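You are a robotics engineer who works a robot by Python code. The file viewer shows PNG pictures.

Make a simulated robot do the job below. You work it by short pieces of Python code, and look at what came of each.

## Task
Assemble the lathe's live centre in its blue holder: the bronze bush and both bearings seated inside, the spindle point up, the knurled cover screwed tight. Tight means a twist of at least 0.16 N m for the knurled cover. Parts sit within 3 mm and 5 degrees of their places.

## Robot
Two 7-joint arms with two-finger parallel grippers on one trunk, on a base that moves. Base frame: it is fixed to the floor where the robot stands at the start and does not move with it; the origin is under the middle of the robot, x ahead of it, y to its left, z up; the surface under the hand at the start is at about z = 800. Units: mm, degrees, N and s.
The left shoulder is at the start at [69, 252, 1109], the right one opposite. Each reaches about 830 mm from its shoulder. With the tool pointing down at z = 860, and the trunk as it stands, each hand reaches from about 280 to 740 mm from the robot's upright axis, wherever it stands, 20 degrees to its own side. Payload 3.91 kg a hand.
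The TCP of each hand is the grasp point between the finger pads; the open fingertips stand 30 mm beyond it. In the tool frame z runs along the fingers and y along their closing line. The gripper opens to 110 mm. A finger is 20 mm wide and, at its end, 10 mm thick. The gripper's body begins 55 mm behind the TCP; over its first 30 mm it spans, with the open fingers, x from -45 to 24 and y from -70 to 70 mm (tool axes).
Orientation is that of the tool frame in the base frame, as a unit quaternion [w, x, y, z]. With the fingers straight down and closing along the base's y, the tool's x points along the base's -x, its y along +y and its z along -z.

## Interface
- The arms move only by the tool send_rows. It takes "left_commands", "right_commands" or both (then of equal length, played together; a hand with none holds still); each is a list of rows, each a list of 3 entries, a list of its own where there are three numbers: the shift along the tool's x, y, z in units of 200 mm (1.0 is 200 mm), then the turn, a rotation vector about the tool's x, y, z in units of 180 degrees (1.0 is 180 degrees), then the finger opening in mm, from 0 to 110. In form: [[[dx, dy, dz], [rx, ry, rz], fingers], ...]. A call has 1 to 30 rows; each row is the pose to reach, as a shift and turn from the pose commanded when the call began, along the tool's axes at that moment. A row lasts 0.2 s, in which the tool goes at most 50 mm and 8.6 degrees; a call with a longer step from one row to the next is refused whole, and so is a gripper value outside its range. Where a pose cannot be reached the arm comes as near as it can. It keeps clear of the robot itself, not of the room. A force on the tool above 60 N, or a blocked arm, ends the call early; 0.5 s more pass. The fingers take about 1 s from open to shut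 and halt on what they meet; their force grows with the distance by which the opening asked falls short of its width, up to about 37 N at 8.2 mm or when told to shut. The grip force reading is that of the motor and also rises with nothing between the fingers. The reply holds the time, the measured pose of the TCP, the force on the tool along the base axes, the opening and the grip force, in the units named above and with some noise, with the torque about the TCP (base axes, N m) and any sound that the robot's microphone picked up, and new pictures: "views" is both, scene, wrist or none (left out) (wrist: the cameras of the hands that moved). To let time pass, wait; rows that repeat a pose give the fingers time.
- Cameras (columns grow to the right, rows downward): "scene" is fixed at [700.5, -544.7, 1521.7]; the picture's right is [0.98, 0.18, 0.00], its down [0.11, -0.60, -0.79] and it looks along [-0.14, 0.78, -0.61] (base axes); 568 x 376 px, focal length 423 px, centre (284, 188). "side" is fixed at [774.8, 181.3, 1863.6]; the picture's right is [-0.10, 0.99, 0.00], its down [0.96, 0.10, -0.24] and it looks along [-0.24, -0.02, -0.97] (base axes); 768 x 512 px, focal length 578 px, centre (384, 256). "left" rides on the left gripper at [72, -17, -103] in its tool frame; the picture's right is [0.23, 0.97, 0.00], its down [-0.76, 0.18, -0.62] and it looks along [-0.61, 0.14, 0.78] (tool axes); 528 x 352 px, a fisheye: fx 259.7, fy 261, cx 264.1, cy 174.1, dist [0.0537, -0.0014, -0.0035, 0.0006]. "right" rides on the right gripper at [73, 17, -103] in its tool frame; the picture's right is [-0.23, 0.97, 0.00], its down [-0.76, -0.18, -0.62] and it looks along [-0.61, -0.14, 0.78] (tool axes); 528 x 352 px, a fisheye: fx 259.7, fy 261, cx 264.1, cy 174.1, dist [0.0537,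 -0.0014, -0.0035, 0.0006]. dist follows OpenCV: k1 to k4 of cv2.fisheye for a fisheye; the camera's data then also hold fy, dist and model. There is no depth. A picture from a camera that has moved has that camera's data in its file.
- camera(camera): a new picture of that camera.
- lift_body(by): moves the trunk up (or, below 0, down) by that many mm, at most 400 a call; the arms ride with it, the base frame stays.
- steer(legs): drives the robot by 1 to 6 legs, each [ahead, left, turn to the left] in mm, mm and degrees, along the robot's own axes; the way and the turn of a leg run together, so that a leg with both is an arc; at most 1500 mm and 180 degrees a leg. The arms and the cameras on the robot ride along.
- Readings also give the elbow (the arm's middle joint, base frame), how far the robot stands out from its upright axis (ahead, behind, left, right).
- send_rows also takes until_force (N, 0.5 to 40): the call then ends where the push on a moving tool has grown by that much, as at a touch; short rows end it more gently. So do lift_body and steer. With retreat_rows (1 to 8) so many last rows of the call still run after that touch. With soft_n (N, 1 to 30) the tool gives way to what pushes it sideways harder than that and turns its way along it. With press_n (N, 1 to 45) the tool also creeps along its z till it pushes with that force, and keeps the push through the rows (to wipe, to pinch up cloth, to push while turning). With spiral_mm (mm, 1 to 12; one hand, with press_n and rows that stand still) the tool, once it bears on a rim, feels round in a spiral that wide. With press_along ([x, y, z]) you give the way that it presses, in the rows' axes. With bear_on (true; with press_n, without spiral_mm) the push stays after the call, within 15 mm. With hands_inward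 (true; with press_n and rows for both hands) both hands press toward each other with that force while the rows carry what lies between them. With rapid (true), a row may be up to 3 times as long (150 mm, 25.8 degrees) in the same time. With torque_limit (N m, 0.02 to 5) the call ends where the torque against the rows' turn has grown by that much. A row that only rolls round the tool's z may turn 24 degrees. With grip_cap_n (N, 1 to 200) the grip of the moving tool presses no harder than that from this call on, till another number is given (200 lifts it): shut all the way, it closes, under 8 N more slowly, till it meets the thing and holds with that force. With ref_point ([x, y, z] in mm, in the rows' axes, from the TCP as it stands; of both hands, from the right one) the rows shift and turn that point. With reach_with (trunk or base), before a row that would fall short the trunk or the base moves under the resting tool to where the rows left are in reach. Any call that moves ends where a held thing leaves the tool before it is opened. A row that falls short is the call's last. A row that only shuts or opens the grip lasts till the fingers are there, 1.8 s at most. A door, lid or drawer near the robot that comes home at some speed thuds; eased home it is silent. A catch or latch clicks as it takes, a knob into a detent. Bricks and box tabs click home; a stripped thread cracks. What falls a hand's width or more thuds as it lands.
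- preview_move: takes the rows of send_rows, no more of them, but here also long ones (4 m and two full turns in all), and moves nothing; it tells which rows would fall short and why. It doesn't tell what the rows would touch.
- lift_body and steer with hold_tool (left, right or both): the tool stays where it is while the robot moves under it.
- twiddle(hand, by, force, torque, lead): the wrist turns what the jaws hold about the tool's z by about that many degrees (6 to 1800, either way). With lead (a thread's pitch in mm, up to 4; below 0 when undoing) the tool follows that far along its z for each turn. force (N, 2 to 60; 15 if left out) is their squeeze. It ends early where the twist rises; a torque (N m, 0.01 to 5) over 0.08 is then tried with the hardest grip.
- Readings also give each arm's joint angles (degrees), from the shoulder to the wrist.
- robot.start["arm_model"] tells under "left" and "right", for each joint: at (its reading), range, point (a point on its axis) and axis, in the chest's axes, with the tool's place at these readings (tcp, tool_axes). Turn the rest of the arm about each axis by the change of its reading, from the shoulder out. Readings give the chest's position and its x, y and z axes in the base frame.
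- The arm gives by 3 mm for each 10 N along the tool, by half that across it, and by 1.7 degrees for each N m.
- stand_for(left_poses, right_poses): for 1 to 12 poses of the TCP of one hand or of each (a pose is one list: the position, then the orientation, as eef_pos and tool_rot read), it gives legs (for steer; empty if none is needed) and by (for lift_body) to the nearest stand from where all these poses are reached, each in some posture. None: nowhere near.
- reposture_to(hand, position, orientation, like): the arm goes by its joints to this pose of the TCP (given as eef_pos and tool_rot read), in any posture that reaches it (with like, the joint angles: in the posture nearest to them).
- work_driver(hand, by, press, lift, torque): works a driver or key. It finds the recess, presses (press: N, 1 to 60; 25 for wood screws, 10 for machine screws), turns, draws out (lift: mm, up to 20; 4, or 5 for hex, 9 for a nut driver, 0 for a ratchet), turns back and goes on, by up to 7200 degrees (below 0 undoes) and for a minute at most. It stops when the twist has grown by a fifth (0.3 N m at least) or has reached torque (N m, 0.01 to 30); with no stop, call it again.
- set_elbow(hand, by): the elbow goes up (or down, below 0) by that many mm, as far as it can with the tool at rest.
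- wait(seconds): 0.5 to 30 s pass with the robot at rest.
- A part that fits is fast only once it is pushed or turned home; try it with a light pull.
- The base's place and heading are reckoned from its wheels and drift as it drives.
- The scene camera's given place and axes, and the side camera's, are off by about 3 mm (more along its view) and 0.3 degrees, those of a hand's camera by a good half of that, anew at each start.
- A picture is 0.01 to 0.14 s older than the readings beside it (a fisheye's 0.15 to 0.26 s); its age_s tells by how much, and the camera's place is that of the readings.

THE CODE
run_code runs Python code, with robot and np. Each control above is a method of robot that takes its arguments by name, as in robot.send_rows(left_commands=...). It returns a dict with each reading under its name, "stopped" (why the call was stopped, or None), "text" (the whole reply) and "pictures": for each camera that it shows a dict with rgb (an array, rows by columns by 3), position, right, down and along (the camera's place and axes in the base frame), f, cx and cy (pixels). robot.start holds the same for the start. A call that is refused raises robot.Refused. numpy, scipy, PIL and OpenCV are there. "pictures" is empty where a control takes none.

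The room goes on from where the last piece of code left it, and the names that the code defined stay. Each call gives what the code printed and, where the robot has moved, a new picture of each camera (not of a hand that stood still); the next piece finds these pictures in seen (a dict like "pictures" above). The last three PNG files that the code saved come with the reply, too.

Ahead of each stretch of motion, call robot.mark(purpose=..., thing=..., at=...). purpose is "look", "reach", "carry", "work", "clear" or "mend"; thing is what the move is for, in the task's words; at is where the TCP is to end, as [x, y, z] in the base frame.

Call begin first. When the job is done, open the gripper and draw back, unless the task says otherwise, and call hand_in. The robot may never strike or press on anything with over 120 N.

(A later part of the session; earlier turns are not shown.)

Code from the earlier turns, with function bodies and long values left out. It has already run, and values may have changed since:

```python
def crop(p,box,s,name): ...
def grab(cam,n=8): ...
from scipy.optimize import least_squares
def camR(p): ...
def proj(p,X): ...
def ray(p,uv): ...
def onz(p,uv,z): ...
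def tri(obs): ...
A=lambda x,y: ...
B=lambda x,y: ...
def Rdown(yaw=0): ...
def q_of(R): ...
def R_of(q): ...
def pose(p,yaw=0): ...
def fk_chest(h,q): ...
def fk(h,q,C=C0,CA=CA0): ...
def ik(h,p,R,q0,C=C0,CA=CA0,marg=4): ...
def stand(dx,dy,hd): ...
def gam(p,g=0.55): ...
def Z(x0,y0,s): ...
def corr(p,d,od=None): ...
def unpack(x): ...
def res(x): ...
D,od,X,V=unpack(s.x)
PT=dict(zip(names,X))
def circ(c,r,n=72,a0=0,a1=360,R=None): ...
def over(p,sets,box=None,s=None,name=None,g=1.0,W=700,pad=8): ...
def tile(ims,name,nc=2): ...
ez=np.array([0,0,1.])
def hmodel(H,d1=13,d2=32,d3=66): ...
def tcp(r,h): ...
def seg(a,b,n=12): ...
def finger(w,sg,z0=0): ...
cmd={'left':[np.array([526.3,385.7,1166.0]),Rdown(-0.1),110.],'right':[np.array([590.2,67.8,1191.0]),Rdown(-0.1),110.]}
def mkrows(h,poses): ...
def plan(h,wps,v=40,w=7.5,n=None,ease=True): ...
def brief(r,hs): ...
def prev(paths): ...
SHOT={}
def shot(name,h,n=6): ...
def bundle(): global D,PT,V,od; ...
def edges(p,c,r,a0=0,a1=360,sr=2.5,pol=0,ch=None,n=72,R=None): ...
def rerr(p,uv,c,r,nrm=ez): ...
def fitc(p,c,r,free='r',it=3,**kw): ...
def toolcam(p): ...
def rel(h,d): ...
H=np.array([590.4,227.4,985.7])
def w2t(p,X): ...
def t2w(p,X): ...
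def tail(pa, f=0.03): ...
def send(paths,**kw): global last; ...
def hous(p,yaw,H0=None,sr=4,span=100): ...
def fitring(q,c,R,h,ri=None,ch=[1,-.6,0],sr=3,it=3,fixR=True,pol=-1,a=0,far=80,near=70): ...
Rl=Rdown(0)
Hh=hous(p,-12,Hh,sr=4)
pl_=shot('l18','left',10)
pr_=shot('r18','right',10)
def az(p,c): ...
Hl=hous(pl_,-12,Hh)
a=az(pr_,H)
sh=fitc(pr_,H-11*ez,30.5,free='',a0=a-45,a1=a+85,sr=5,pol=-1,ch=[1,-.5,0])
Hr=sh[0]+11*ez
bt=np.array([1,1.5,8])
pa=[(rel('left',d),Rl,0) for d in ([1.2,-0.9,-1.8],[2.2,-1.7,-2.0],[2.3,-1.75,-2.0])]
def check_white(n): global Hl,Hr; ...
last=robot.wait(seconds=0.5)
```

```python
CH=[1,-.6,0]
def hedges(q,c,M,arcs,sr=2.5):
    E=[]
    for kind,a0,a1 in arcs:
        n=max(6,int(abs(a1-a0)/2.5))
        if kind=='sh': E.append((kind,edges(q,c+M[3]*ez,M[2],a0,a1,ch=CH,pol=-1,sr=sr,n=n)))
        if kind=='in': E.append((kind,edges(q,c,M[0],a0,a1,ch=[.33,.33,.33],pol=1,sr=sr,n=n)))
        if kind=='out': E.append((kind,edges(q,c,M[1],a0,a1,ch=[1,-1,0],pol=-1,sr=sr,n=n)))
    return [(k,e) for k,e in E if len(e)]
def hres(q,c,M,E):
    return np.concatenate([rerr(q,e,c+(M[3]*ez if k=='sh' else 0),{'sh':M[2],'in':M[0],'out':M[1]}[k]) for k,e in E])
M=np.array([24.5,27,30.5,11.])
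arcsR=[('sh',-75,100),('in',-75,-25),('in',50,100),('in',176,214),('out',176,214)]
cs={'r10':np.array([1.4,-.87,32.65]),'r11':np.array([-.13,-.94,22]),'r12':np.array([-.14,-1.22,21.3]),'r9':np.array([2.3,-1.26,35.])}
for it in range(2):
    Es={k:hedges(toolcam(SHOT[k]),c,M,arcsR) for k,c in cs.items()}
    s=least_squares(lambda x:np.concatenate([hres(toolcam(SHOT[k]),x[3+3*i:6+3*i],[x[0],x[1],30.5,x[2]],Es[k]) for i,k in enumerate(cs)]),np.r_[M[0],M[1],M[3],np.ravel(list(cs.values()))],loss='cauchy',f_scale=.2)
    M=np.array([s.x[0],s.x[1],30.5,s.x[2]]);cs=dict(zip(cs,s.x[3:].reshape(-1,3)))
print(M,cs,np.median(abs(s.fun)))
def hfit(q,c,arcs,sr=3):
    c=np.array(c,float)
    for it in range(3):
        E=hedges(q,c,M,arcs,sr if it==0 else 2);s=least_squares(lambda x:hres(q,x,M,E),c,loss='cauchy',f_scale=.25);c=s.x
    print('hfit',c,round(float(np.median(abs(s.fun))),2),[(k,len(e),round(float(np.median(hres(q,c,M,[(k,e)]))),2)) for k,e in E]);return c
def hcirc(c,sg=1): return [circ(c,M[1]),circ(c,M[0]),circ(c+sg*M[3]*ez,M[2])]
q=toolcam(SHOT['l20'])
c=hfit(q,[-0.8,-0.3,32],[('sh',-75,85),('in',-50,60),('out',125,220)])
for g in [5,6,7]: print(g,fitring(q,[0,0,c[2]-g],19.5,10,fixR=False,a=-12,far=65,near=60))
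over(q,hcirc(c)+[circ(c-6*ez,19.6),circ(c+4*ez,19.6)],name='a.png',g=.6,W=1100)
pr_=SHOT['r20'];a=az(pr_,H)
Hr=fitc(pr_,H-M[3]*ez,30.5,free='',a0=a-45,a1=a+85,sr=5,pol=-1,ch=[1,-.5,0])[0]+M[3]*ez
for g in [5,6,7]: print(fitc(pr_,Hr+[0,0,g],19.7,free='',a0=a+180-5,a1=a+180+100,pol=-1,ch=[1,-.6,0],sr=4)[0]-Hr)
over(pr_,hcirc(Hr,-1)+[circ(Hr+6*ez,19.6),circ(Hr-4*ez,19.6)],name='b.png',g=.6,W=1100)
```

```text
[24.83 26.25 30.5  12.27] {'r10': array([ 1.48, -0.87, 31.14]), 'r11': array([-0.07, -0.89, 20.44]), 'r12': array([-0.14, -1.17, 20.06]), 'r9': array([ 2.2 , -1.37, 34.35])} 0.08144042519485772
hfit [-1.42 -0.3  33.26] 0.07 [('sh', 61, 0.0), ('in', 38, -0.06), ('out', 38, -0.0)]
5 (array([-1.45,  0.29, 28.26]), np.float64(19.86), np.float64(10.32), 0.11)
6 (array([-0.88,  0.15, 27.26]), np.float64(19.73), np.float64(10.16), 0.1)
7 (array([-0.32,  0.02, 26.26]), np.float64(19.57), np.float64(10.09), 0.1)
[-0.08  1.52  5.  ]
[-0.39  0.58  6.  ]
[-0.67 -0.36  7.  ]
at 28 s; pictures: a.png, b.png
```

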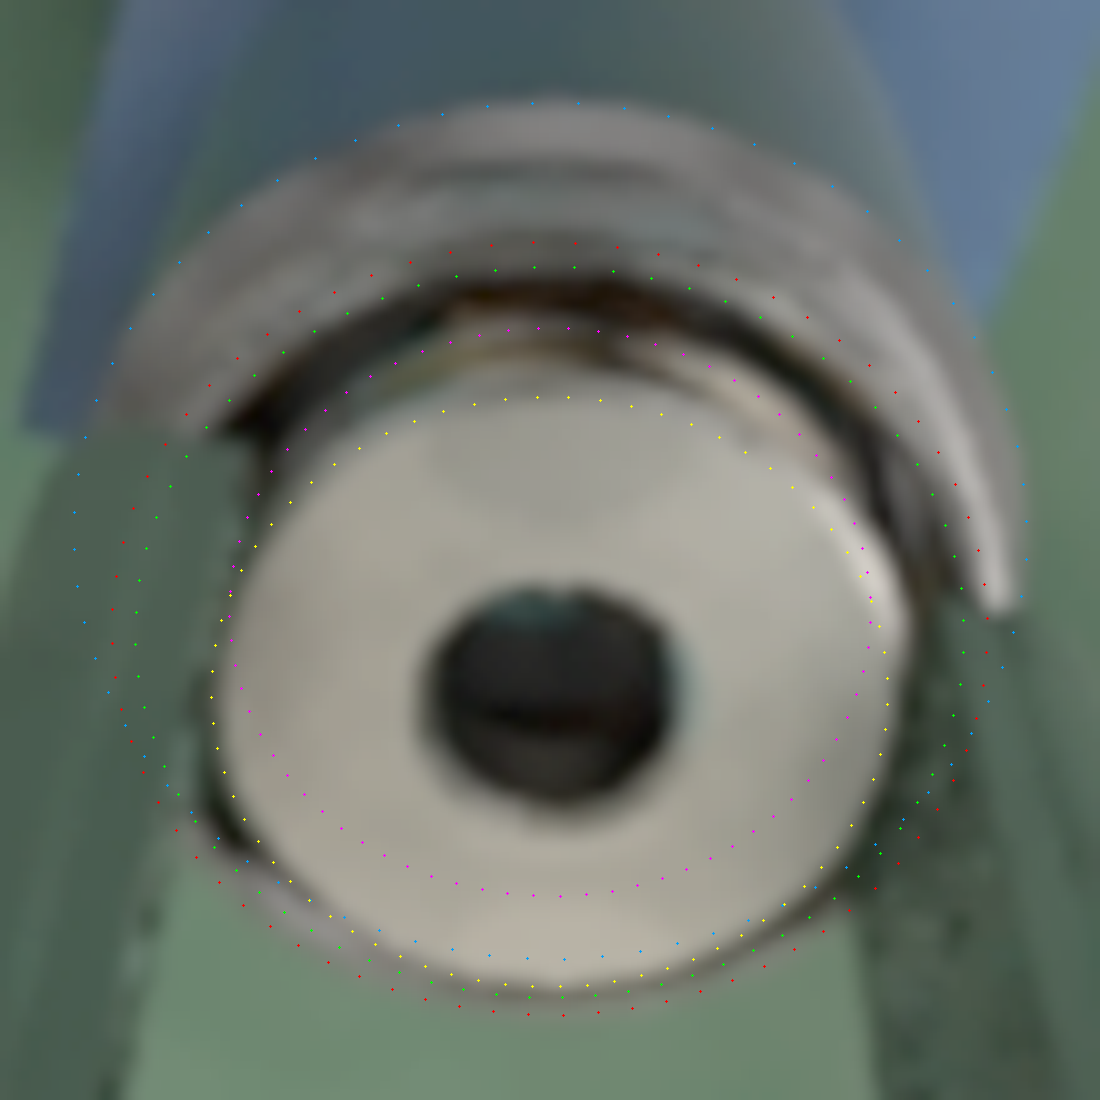

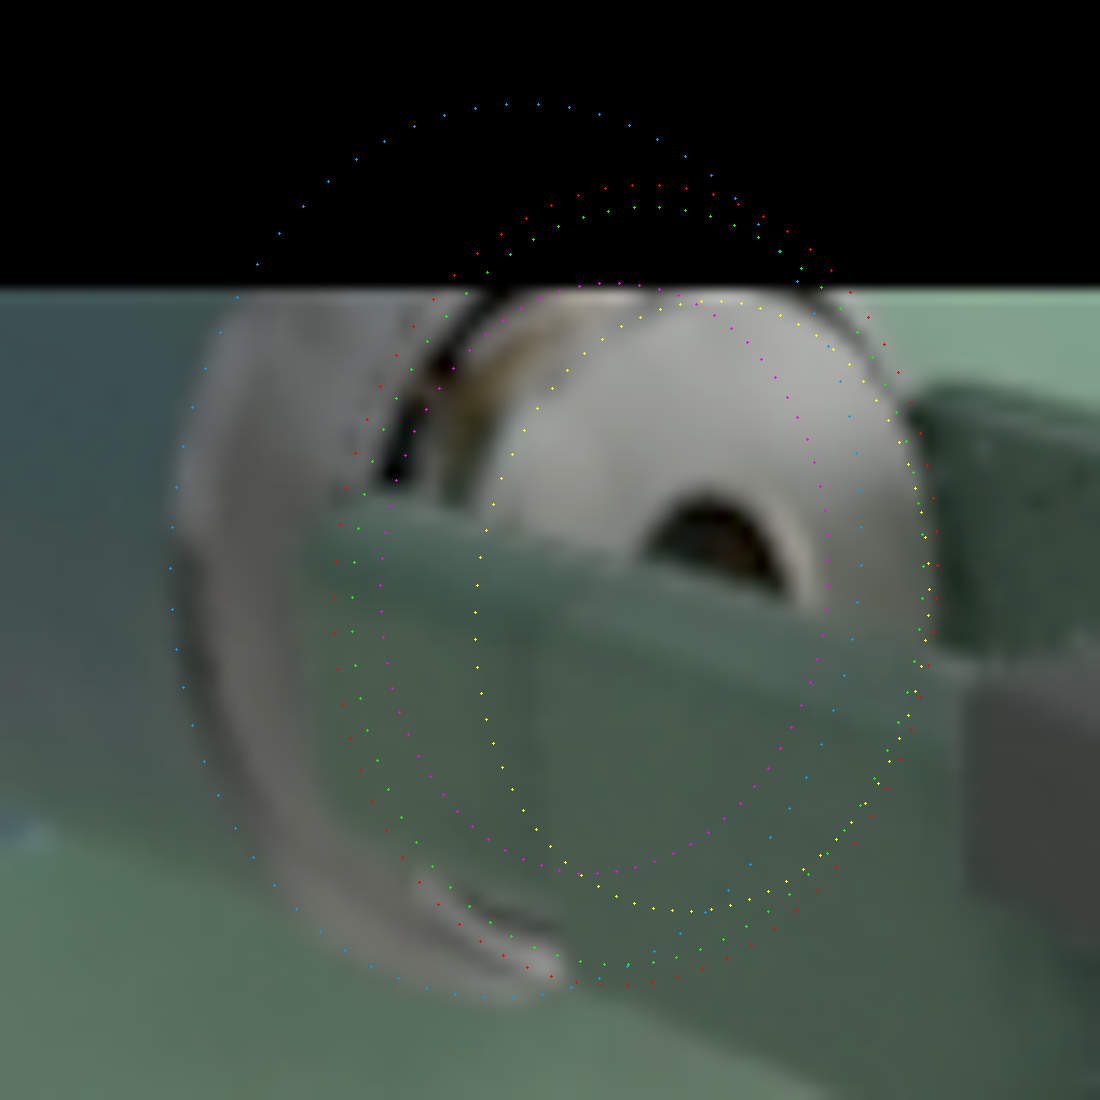

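```python
robot.mark(purpose='clear',thing='thrust bearing',at=[590,226,1019])
t=cmd['left'][0]
r=send({'left':[(t,Rl,46),(t,Rl,46)]})
p=shot('l21','left');q=toolcam(p)
c=hfit(q,c,[('sh',-75,85),('in',-50,60),('out',125,220)])
over(q,hcirc(c)+[circ(c+22*ez,19.6),circ(c+22*ez,8),circ(c+15*ez,24)],name='a.png',g=.6,W=1100)
shot('r21','right');crop(gam(SHOT['r21'],.7),(425,0,528,80),9,'b.png')
```

```text
t 28.5 stopped: None
  left [ 589.9  225.7 1019.5] rpy [0.11 0.11 0.11] F [0.2, 0.7, -0.6] T [0.01, -0.01, 0.04] w 45.9 gf 0.0 q [133.7, 27.9, -88.6, 112.1, 105.2, -92.8, 84.9]
  | left_mean force: [0.1, 0.36, -0.39]
  | right_mean force: [0.22, 0.18, 0.19]
  | left joints allow a turn about the tool's z of: [260.0, -90.0]
  | chest position: [215.8, 148.2, 1119.7]
l21 cam-tcp [  73.04  -15.85 -103.79] cam-cmd [  72.6  -16.9 -104.4] [-38.42   0.05  76.81]
hfit [-1.13 -0.41 32.83] 0.08 [('sh', 60, -0.06), ('in', 28, 0.35), ('out', 38, 0.0)]
r21 cam-tcp [  73.44   15.13 -101.81] cam-cmd [  71.83   15.77 -101.9 ] [-38.32   0.04 103.17]
at 29 s; pictures: scene, left, side, a.png, b.png
```

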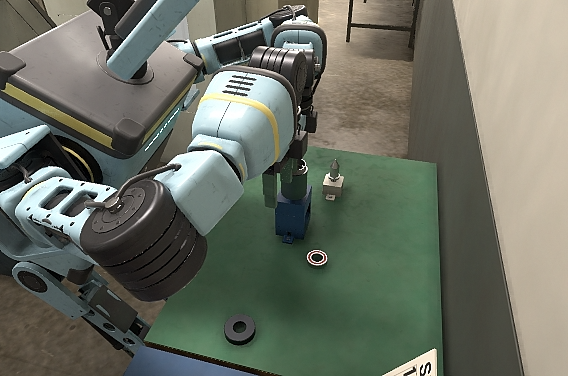

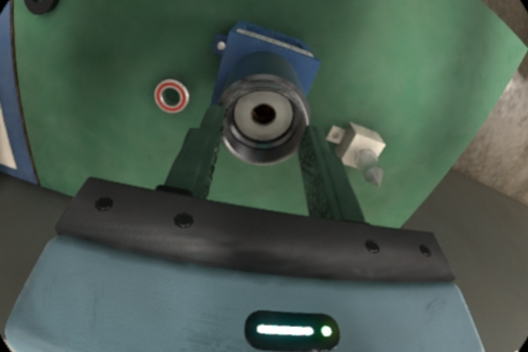

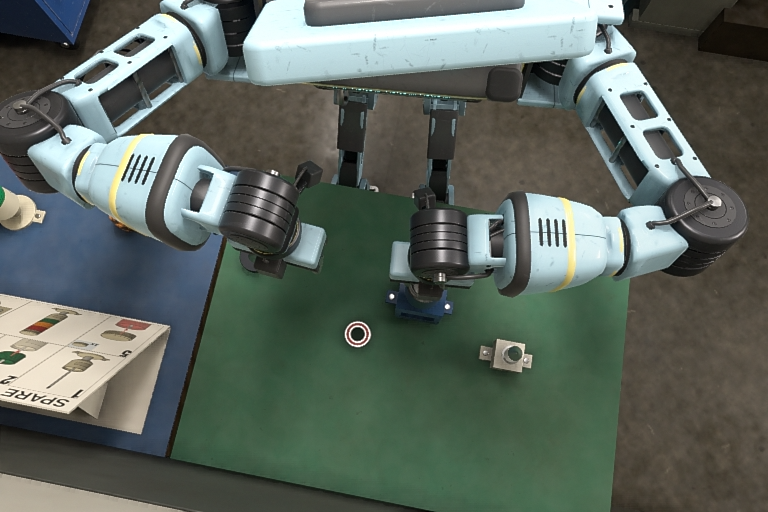

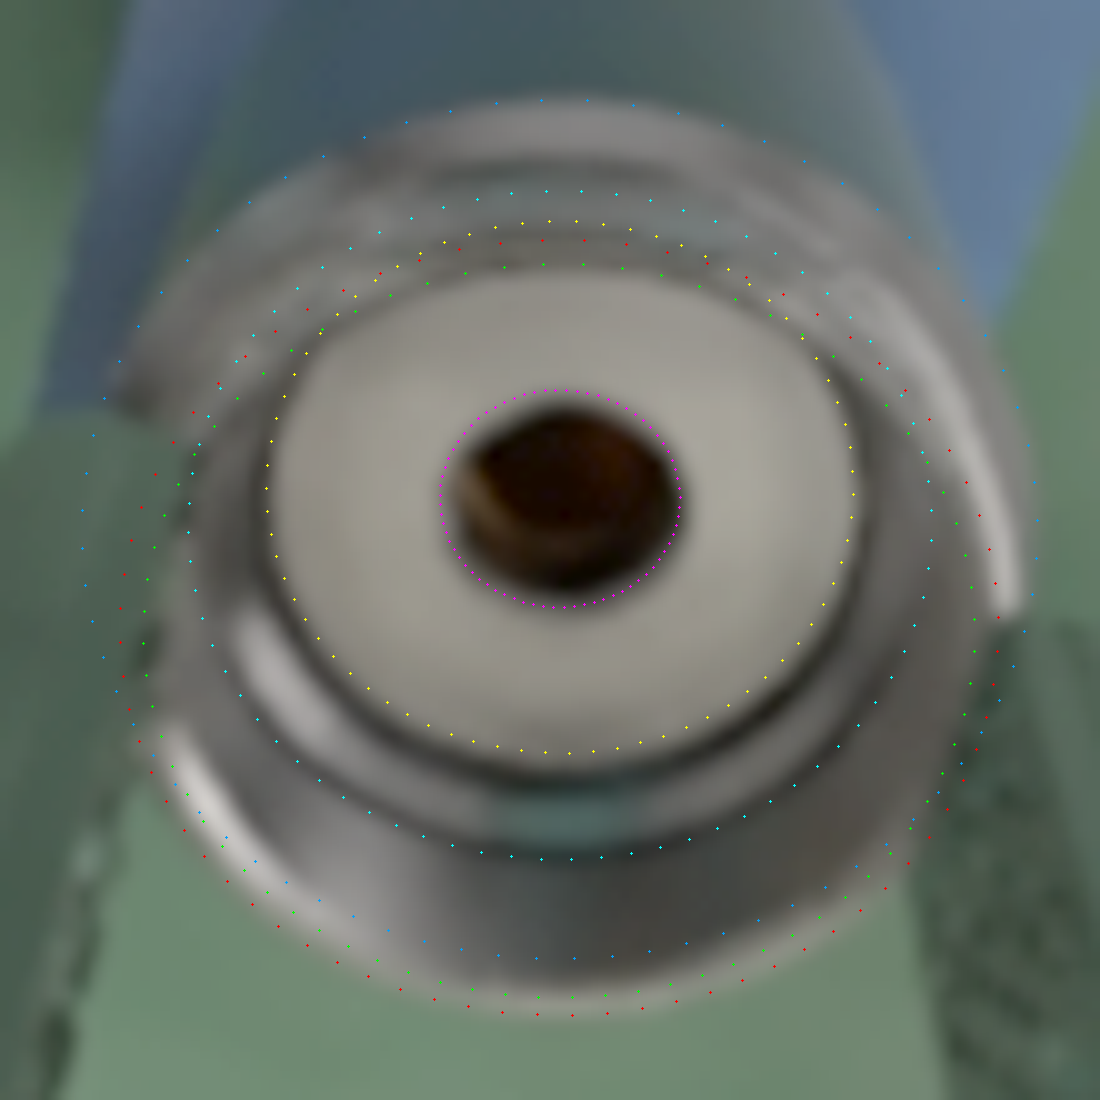

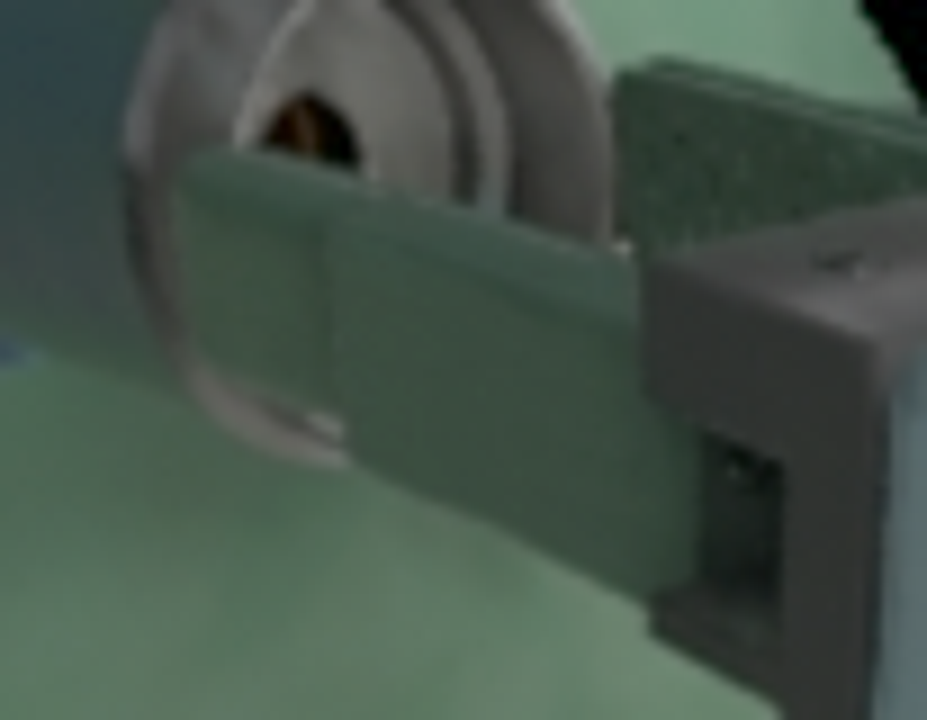

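```python
Tp=PT['tip'].copy()
def smodel(T,sg=-1,hc=21,hf=54,tf=5,rf=16.5): return [T[None],circ(T+sg*hc*ez,12),circ(T+sg*hf*ez,12),circ(T+sg*hf*ez,rf),circ(T+sg*(hf+tf)*ez,rf)]
def shifted(p,uv,X):
    q=dict(p);q['position']=p['position']+(X-onz(p,uv,X[2]));return q
tile([over(pp,smodel(Tp),g=.7,W=520,pad=9) for pp in [V['sc'],V['r0'],V['r1'],SHOT['l21'],SHOT['r13'],V['sd']]],'a.png',3)
```

```text
at 29 s; pictures: a.png
```

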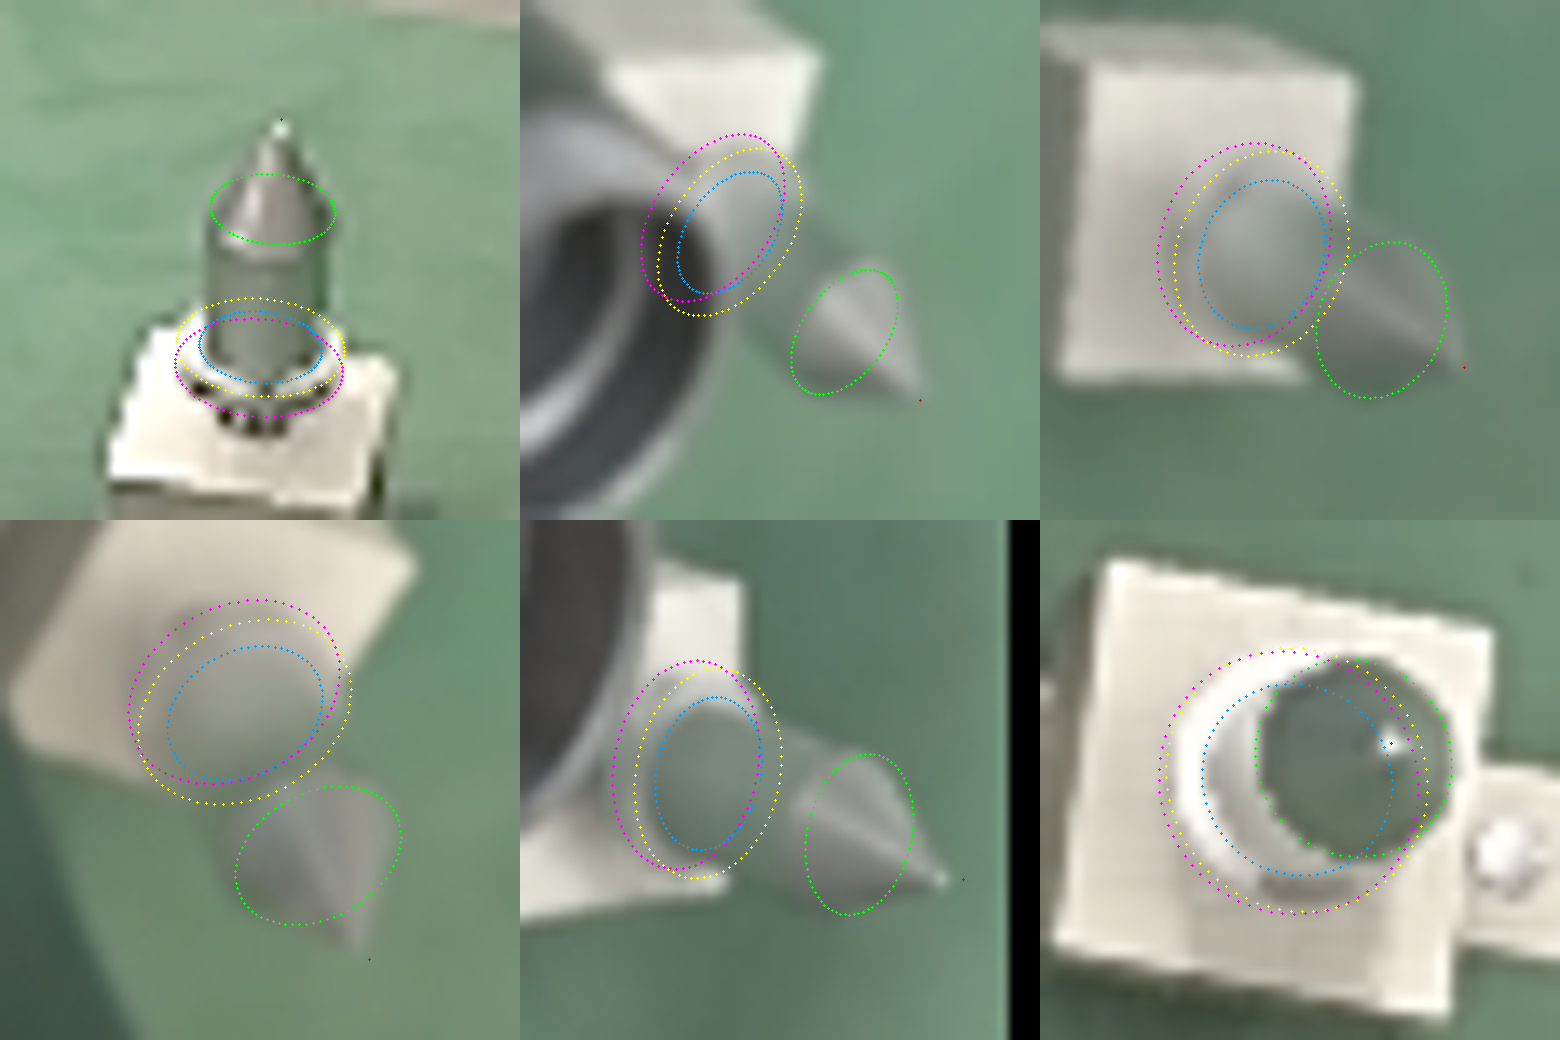

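```python
robot.mark(purpose='reach',thing='spindle',at=[675,390,902])
pa=tail(plan('left',[([596,238,1034],Rl,46),([648,338,1015],Rl,46),([674.8,389.6,925],Rl,46)],v=38),0.02)
r=send({'left':pa})
p=shot('l22','left');q=toolcam(p)
Tt=w2t(p,Tp);print(Tt)
over(q,smodel(np.array([0,0,Tt[2]+1]),1,21.5,52.5)+[finger(48,1),finger(48,-1)],name='a.png',g=.7,W=1200)
s22=grab('scene');crop(gam(s22,.7),(310,130,365,205),13,'c.png')
```

```text
t 30.6 stopped: None
  left [676.  390.2 923.8] rpy [0.11 0.23 0.  ] F [0.3, -0.2, -0.4] T [-0.01, -0.02, -0.01] w 45.9 gf 0.1 q [123.4, 48.1, -94.9, 103.9, 92.5, -87.8, 55.9]
  | left joints allow a turn about the tool's z of: [220.0, -110.0]
  | chest position: [215.7, 148.2, 1120.0]
l22 cam-tcp [  71.71  -17.09 -102.85] cam-cmd [  70.1  -16.7 -101.9] [-38.3    0.08  76.81]
[ 1.49  0.77 19.94]
at 31 s; pictures: scene, left, side, a.png, c.png
```

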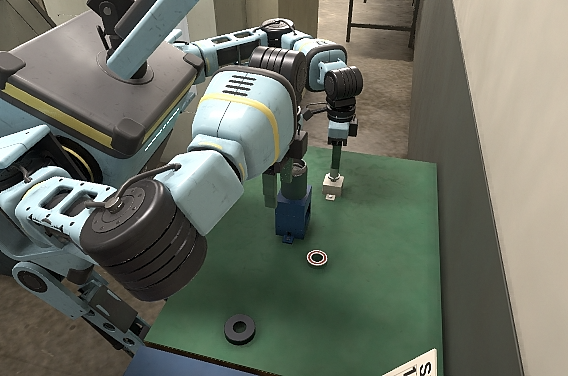

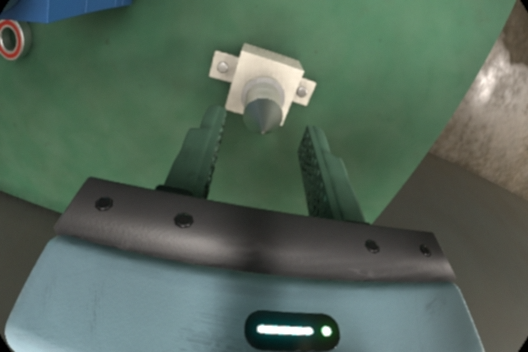

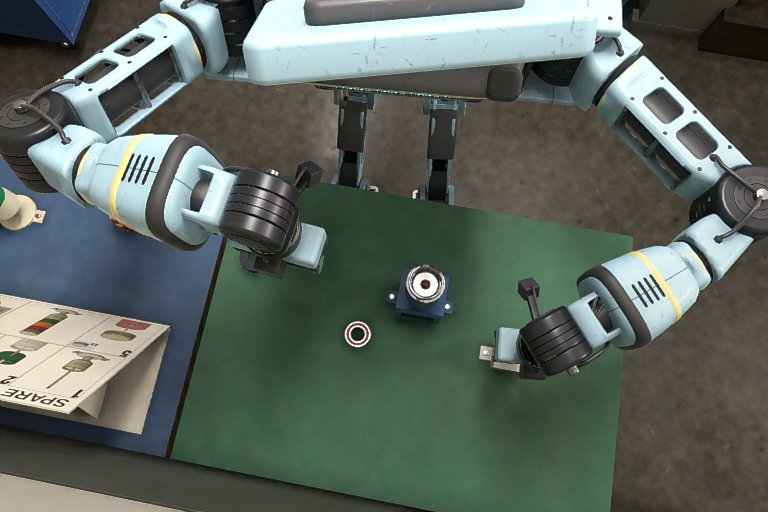

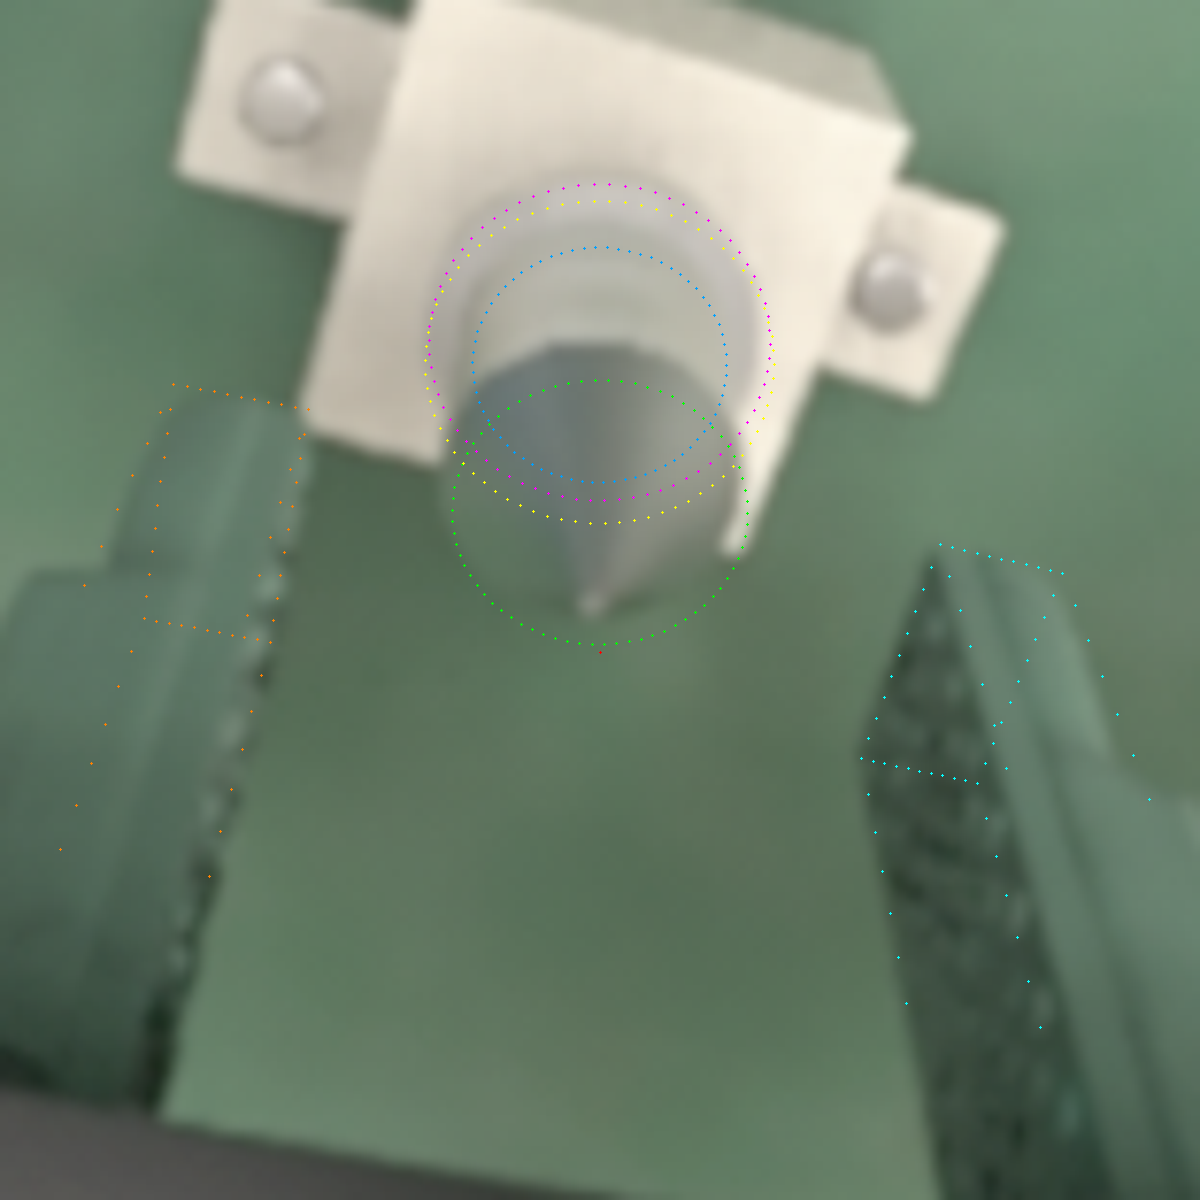

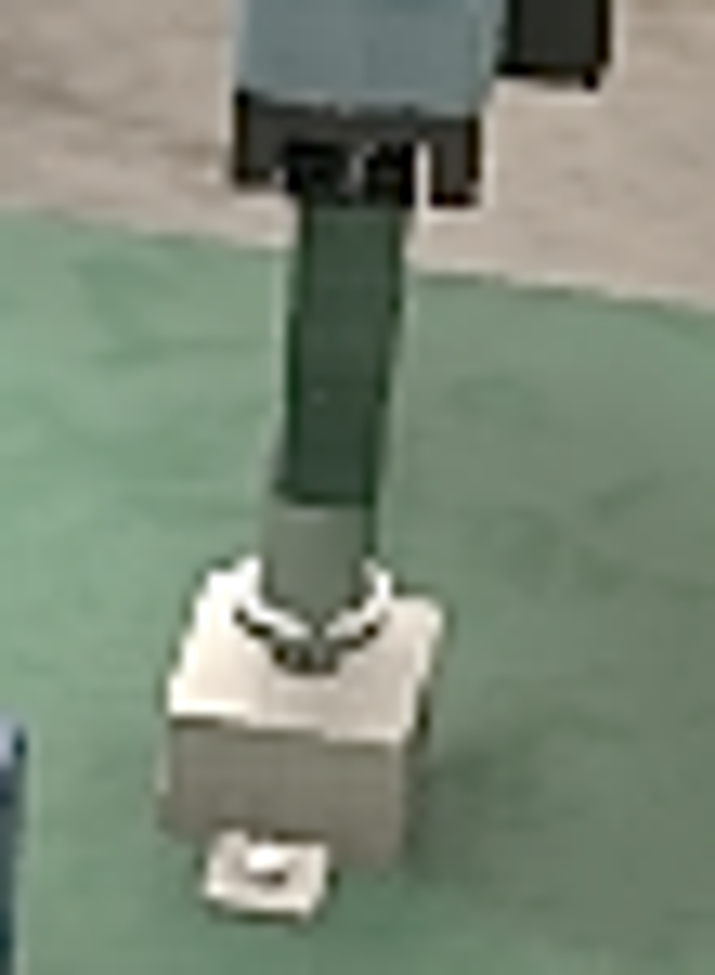

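```python
t=rel('left',[2.0,-1.0,22.5])
r=send({'left':tail(plan('left',[(t,Rl,34)],n=3))})
p=shot('l23','left');q=toolcam(p)
print(fitc(q,[-1,0,22],12.2,free='',a0=-90,a1=70,pol=1,sr=5),fitc(q,[-1,0,22],12.2,free='r',a0=-90,a1=70,pol=1,sr=5))
over(q,smodel(np.array([-1.2,0,0.5]),1,21.5,52.5)+[finger(36,1),finger(36,-1)],name='a.png',g=.7,W=1100)
s22=grab('scene');crop(gam(s22,.7),(310,130,365,205),13,'c.png')
```

```text
t 31.5 stopped: None
  left [672.7 387.3 902.2] rpy [0.11 0.11 0.11] F [0.6, 0.1, 0.4] T [0.03, 0.03, -0.02] w 33.8 gf 0.1 q [121.1, 48.2, -95.5, 104.9, 90.3, -85.8, 56.8]
  | left joints allow a turn about the tool's z of: [220.0, -110.0]
  | chest position: [215.7, 148.2, 1120.0]
l23 cam-tcp [  71.44  -16.65 -104.29] cam-cmd [  71.3  -18.3 -104.1] [-38.46   0.05  76.81]
(array([ 0.01,  0.69, 22.  ]), 12.2, 69, 0.06) (array([-0.16,  0.73, 22.  ]), np.float64(12.35), 69, 0.06)
at 32 s; pictures: scene, left, side, a.png, c.png
```

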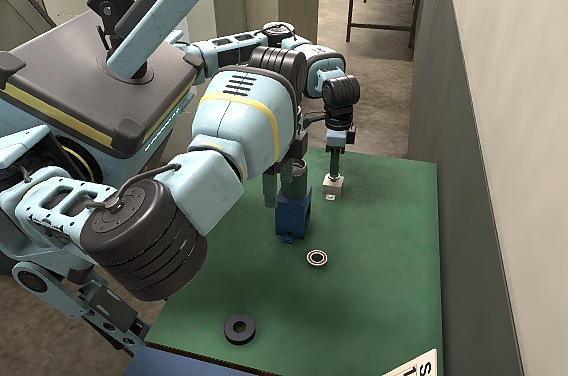

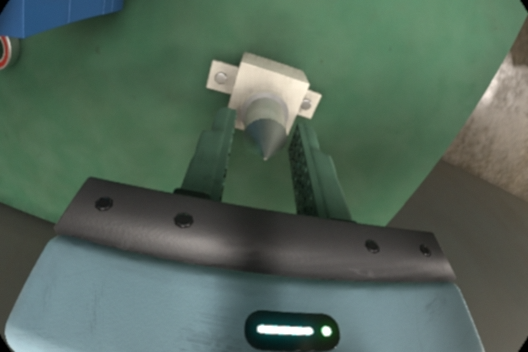

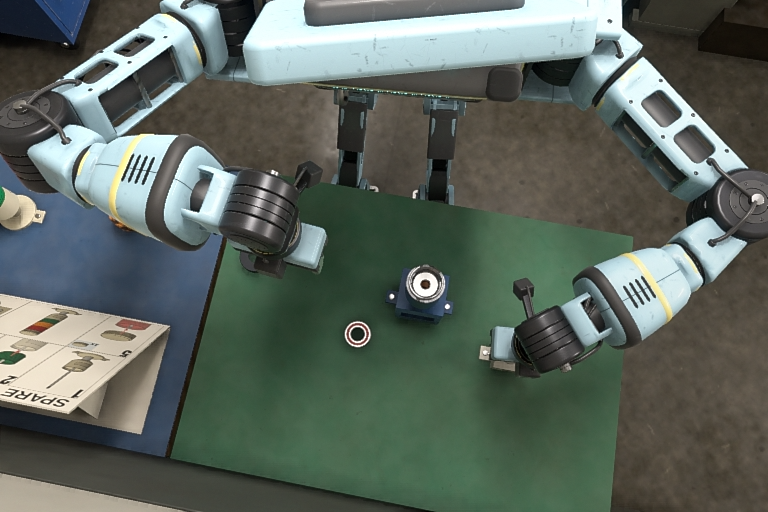

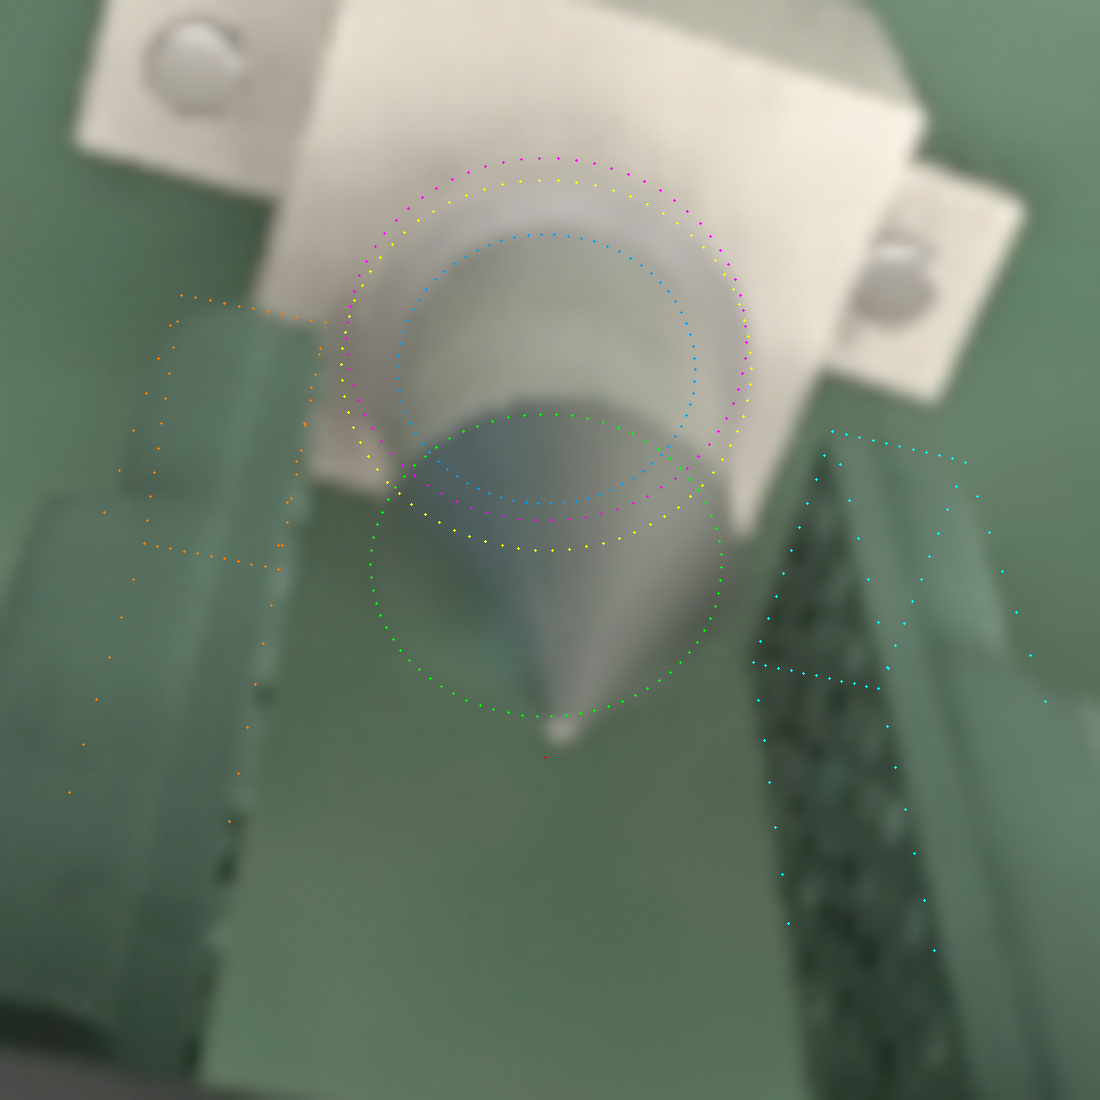

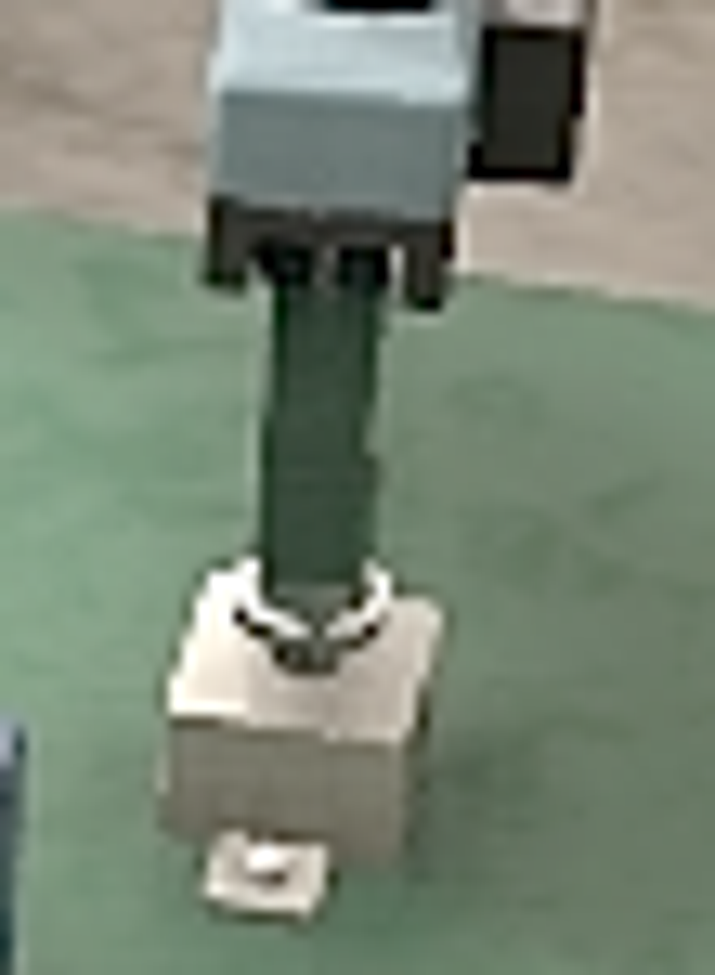

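```python
t=rel('left',[0.2,0.5,1.5])
r=send({'left':[(t,Rl,30),(t,Rl,0)]},grip_cap_n=28)
p=shot('l24','left');q=toolcam(p)
print(fitc(q,[-1,0,21],12.3,free='',a0=-90,a1=70,pol=1,sr=5))
assert 21<r['left_gripper_width']<26
c=cmd['left'][0]
robot.mark(purpose='carry',thing='spindle',at=[590,226,1022])
pa=[(c+[0,0,z],Rl,0) for z in (8,24,46)]
sv=cmd['left'];cmd['left']=list(pa[-1])
pa+=tail(plan('left',[([662,365,1045],Rl,0),([612,272,1112],Rl,0),([590.5,226.5,1096],Rl,0)],v=38),0.02)
cmd['left']=sv
prev({'left':pa})
r=send({'left':pa})
last=robot.wait(seconds=0.5);brief(last,['left'])
p=shot('l25','left');q=toolcam(p)
print(fitc(q,[-1,0,21],12.3,free='',a0=-90,a1=70,pol=1,sr=5))
Ht=w2t(p,H);print(Ht)
over(q,smodel(np.array([-0.8,0,0]),1,21.5,52.5)+hcirc(Ht),name='a.png',g=.7,W=1000)
shot('r25','right');crop(gam(SHOT['r25'],.7),(425,0,528,100),10,'b.png')
s25=grab('scene');crop(gam(s25,.7),(265,100,325,205),10,'c.png')
```

```text
t 32.4 stopped: None
  left [673.8 387.7 901.6] rpy [ 0.11 -0.    0.11] F [0.1, -0.3, 0.2] T [-0.01, -0.01, 0.02] w 24.3 gf 25.1 q [121.0, 48.2, -95.5, 104.9, 90.2, -85.7, 56.9]
  | left joints allow a turn about the tool's z of: [220.0, -110.0]
  | chest position: [215.7, 148.1, 1120.0]
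l24 cam-tcp [  73.13  -16.45 -103.93] cam-cmd [  71.9  -18.2 -104.5] [-38.55   0.02  76.85]
(array([-1.94, -0.07, 21.  ]), 12.3, 70, 0.12)
every row is in reach
t 35.3 stopped: None
  left [ 590.8  225.8 1097.3] rpy [ 0.11 -0.    0.11] F [-0.1, 0.7, -1.9] T [0.0, 0.02, 0.01] w 24.2 gf 25.3 q [141.5, 26.4, -84.8, 105.6, 113.6, -98.7, 82.2]
  | left joints allow a turn about the tool's z of: [260.0, -100.0]
  | chest position: [215.9, 148.3, 1119.4]
t 35.8 stopped: None
  left [ 591.   226.  1097.3] rpy [ 0.11 -0.    0.11] F [0.6, 0.0, -2.6] T [0.01, 0.0, -0.05] w 24.2 gf 25.2 q [141.5, 26.4, -84.8, 105.6, 113.6, -98.7, 82.1]
  | left_mean force: [-0.18, 0.26, -1.91]
  | right_mean force: [0.17, 0.11, -0.11]
  | chest position: [216.0, 148.2, 1119.4]
l25 cam-tcp [  71.93  -17.05 -103.53] cam-cmd [  71.4  -17.9 -104.8] [-38.45  -0.01  76.78]
(array([-1.48,  0.46, 21.  ]), 12.3, 46, 1.16)
[  0.59   2.07 111.57]
r25 cam-tcp [  73.67   15.29 -101.91] cam-cmd [  71.75   15.88 -101.9 ] [-38.32   0.04 103.17]
at 36 s; pictures: scene, left, side, a.png, b.png, c.png
```

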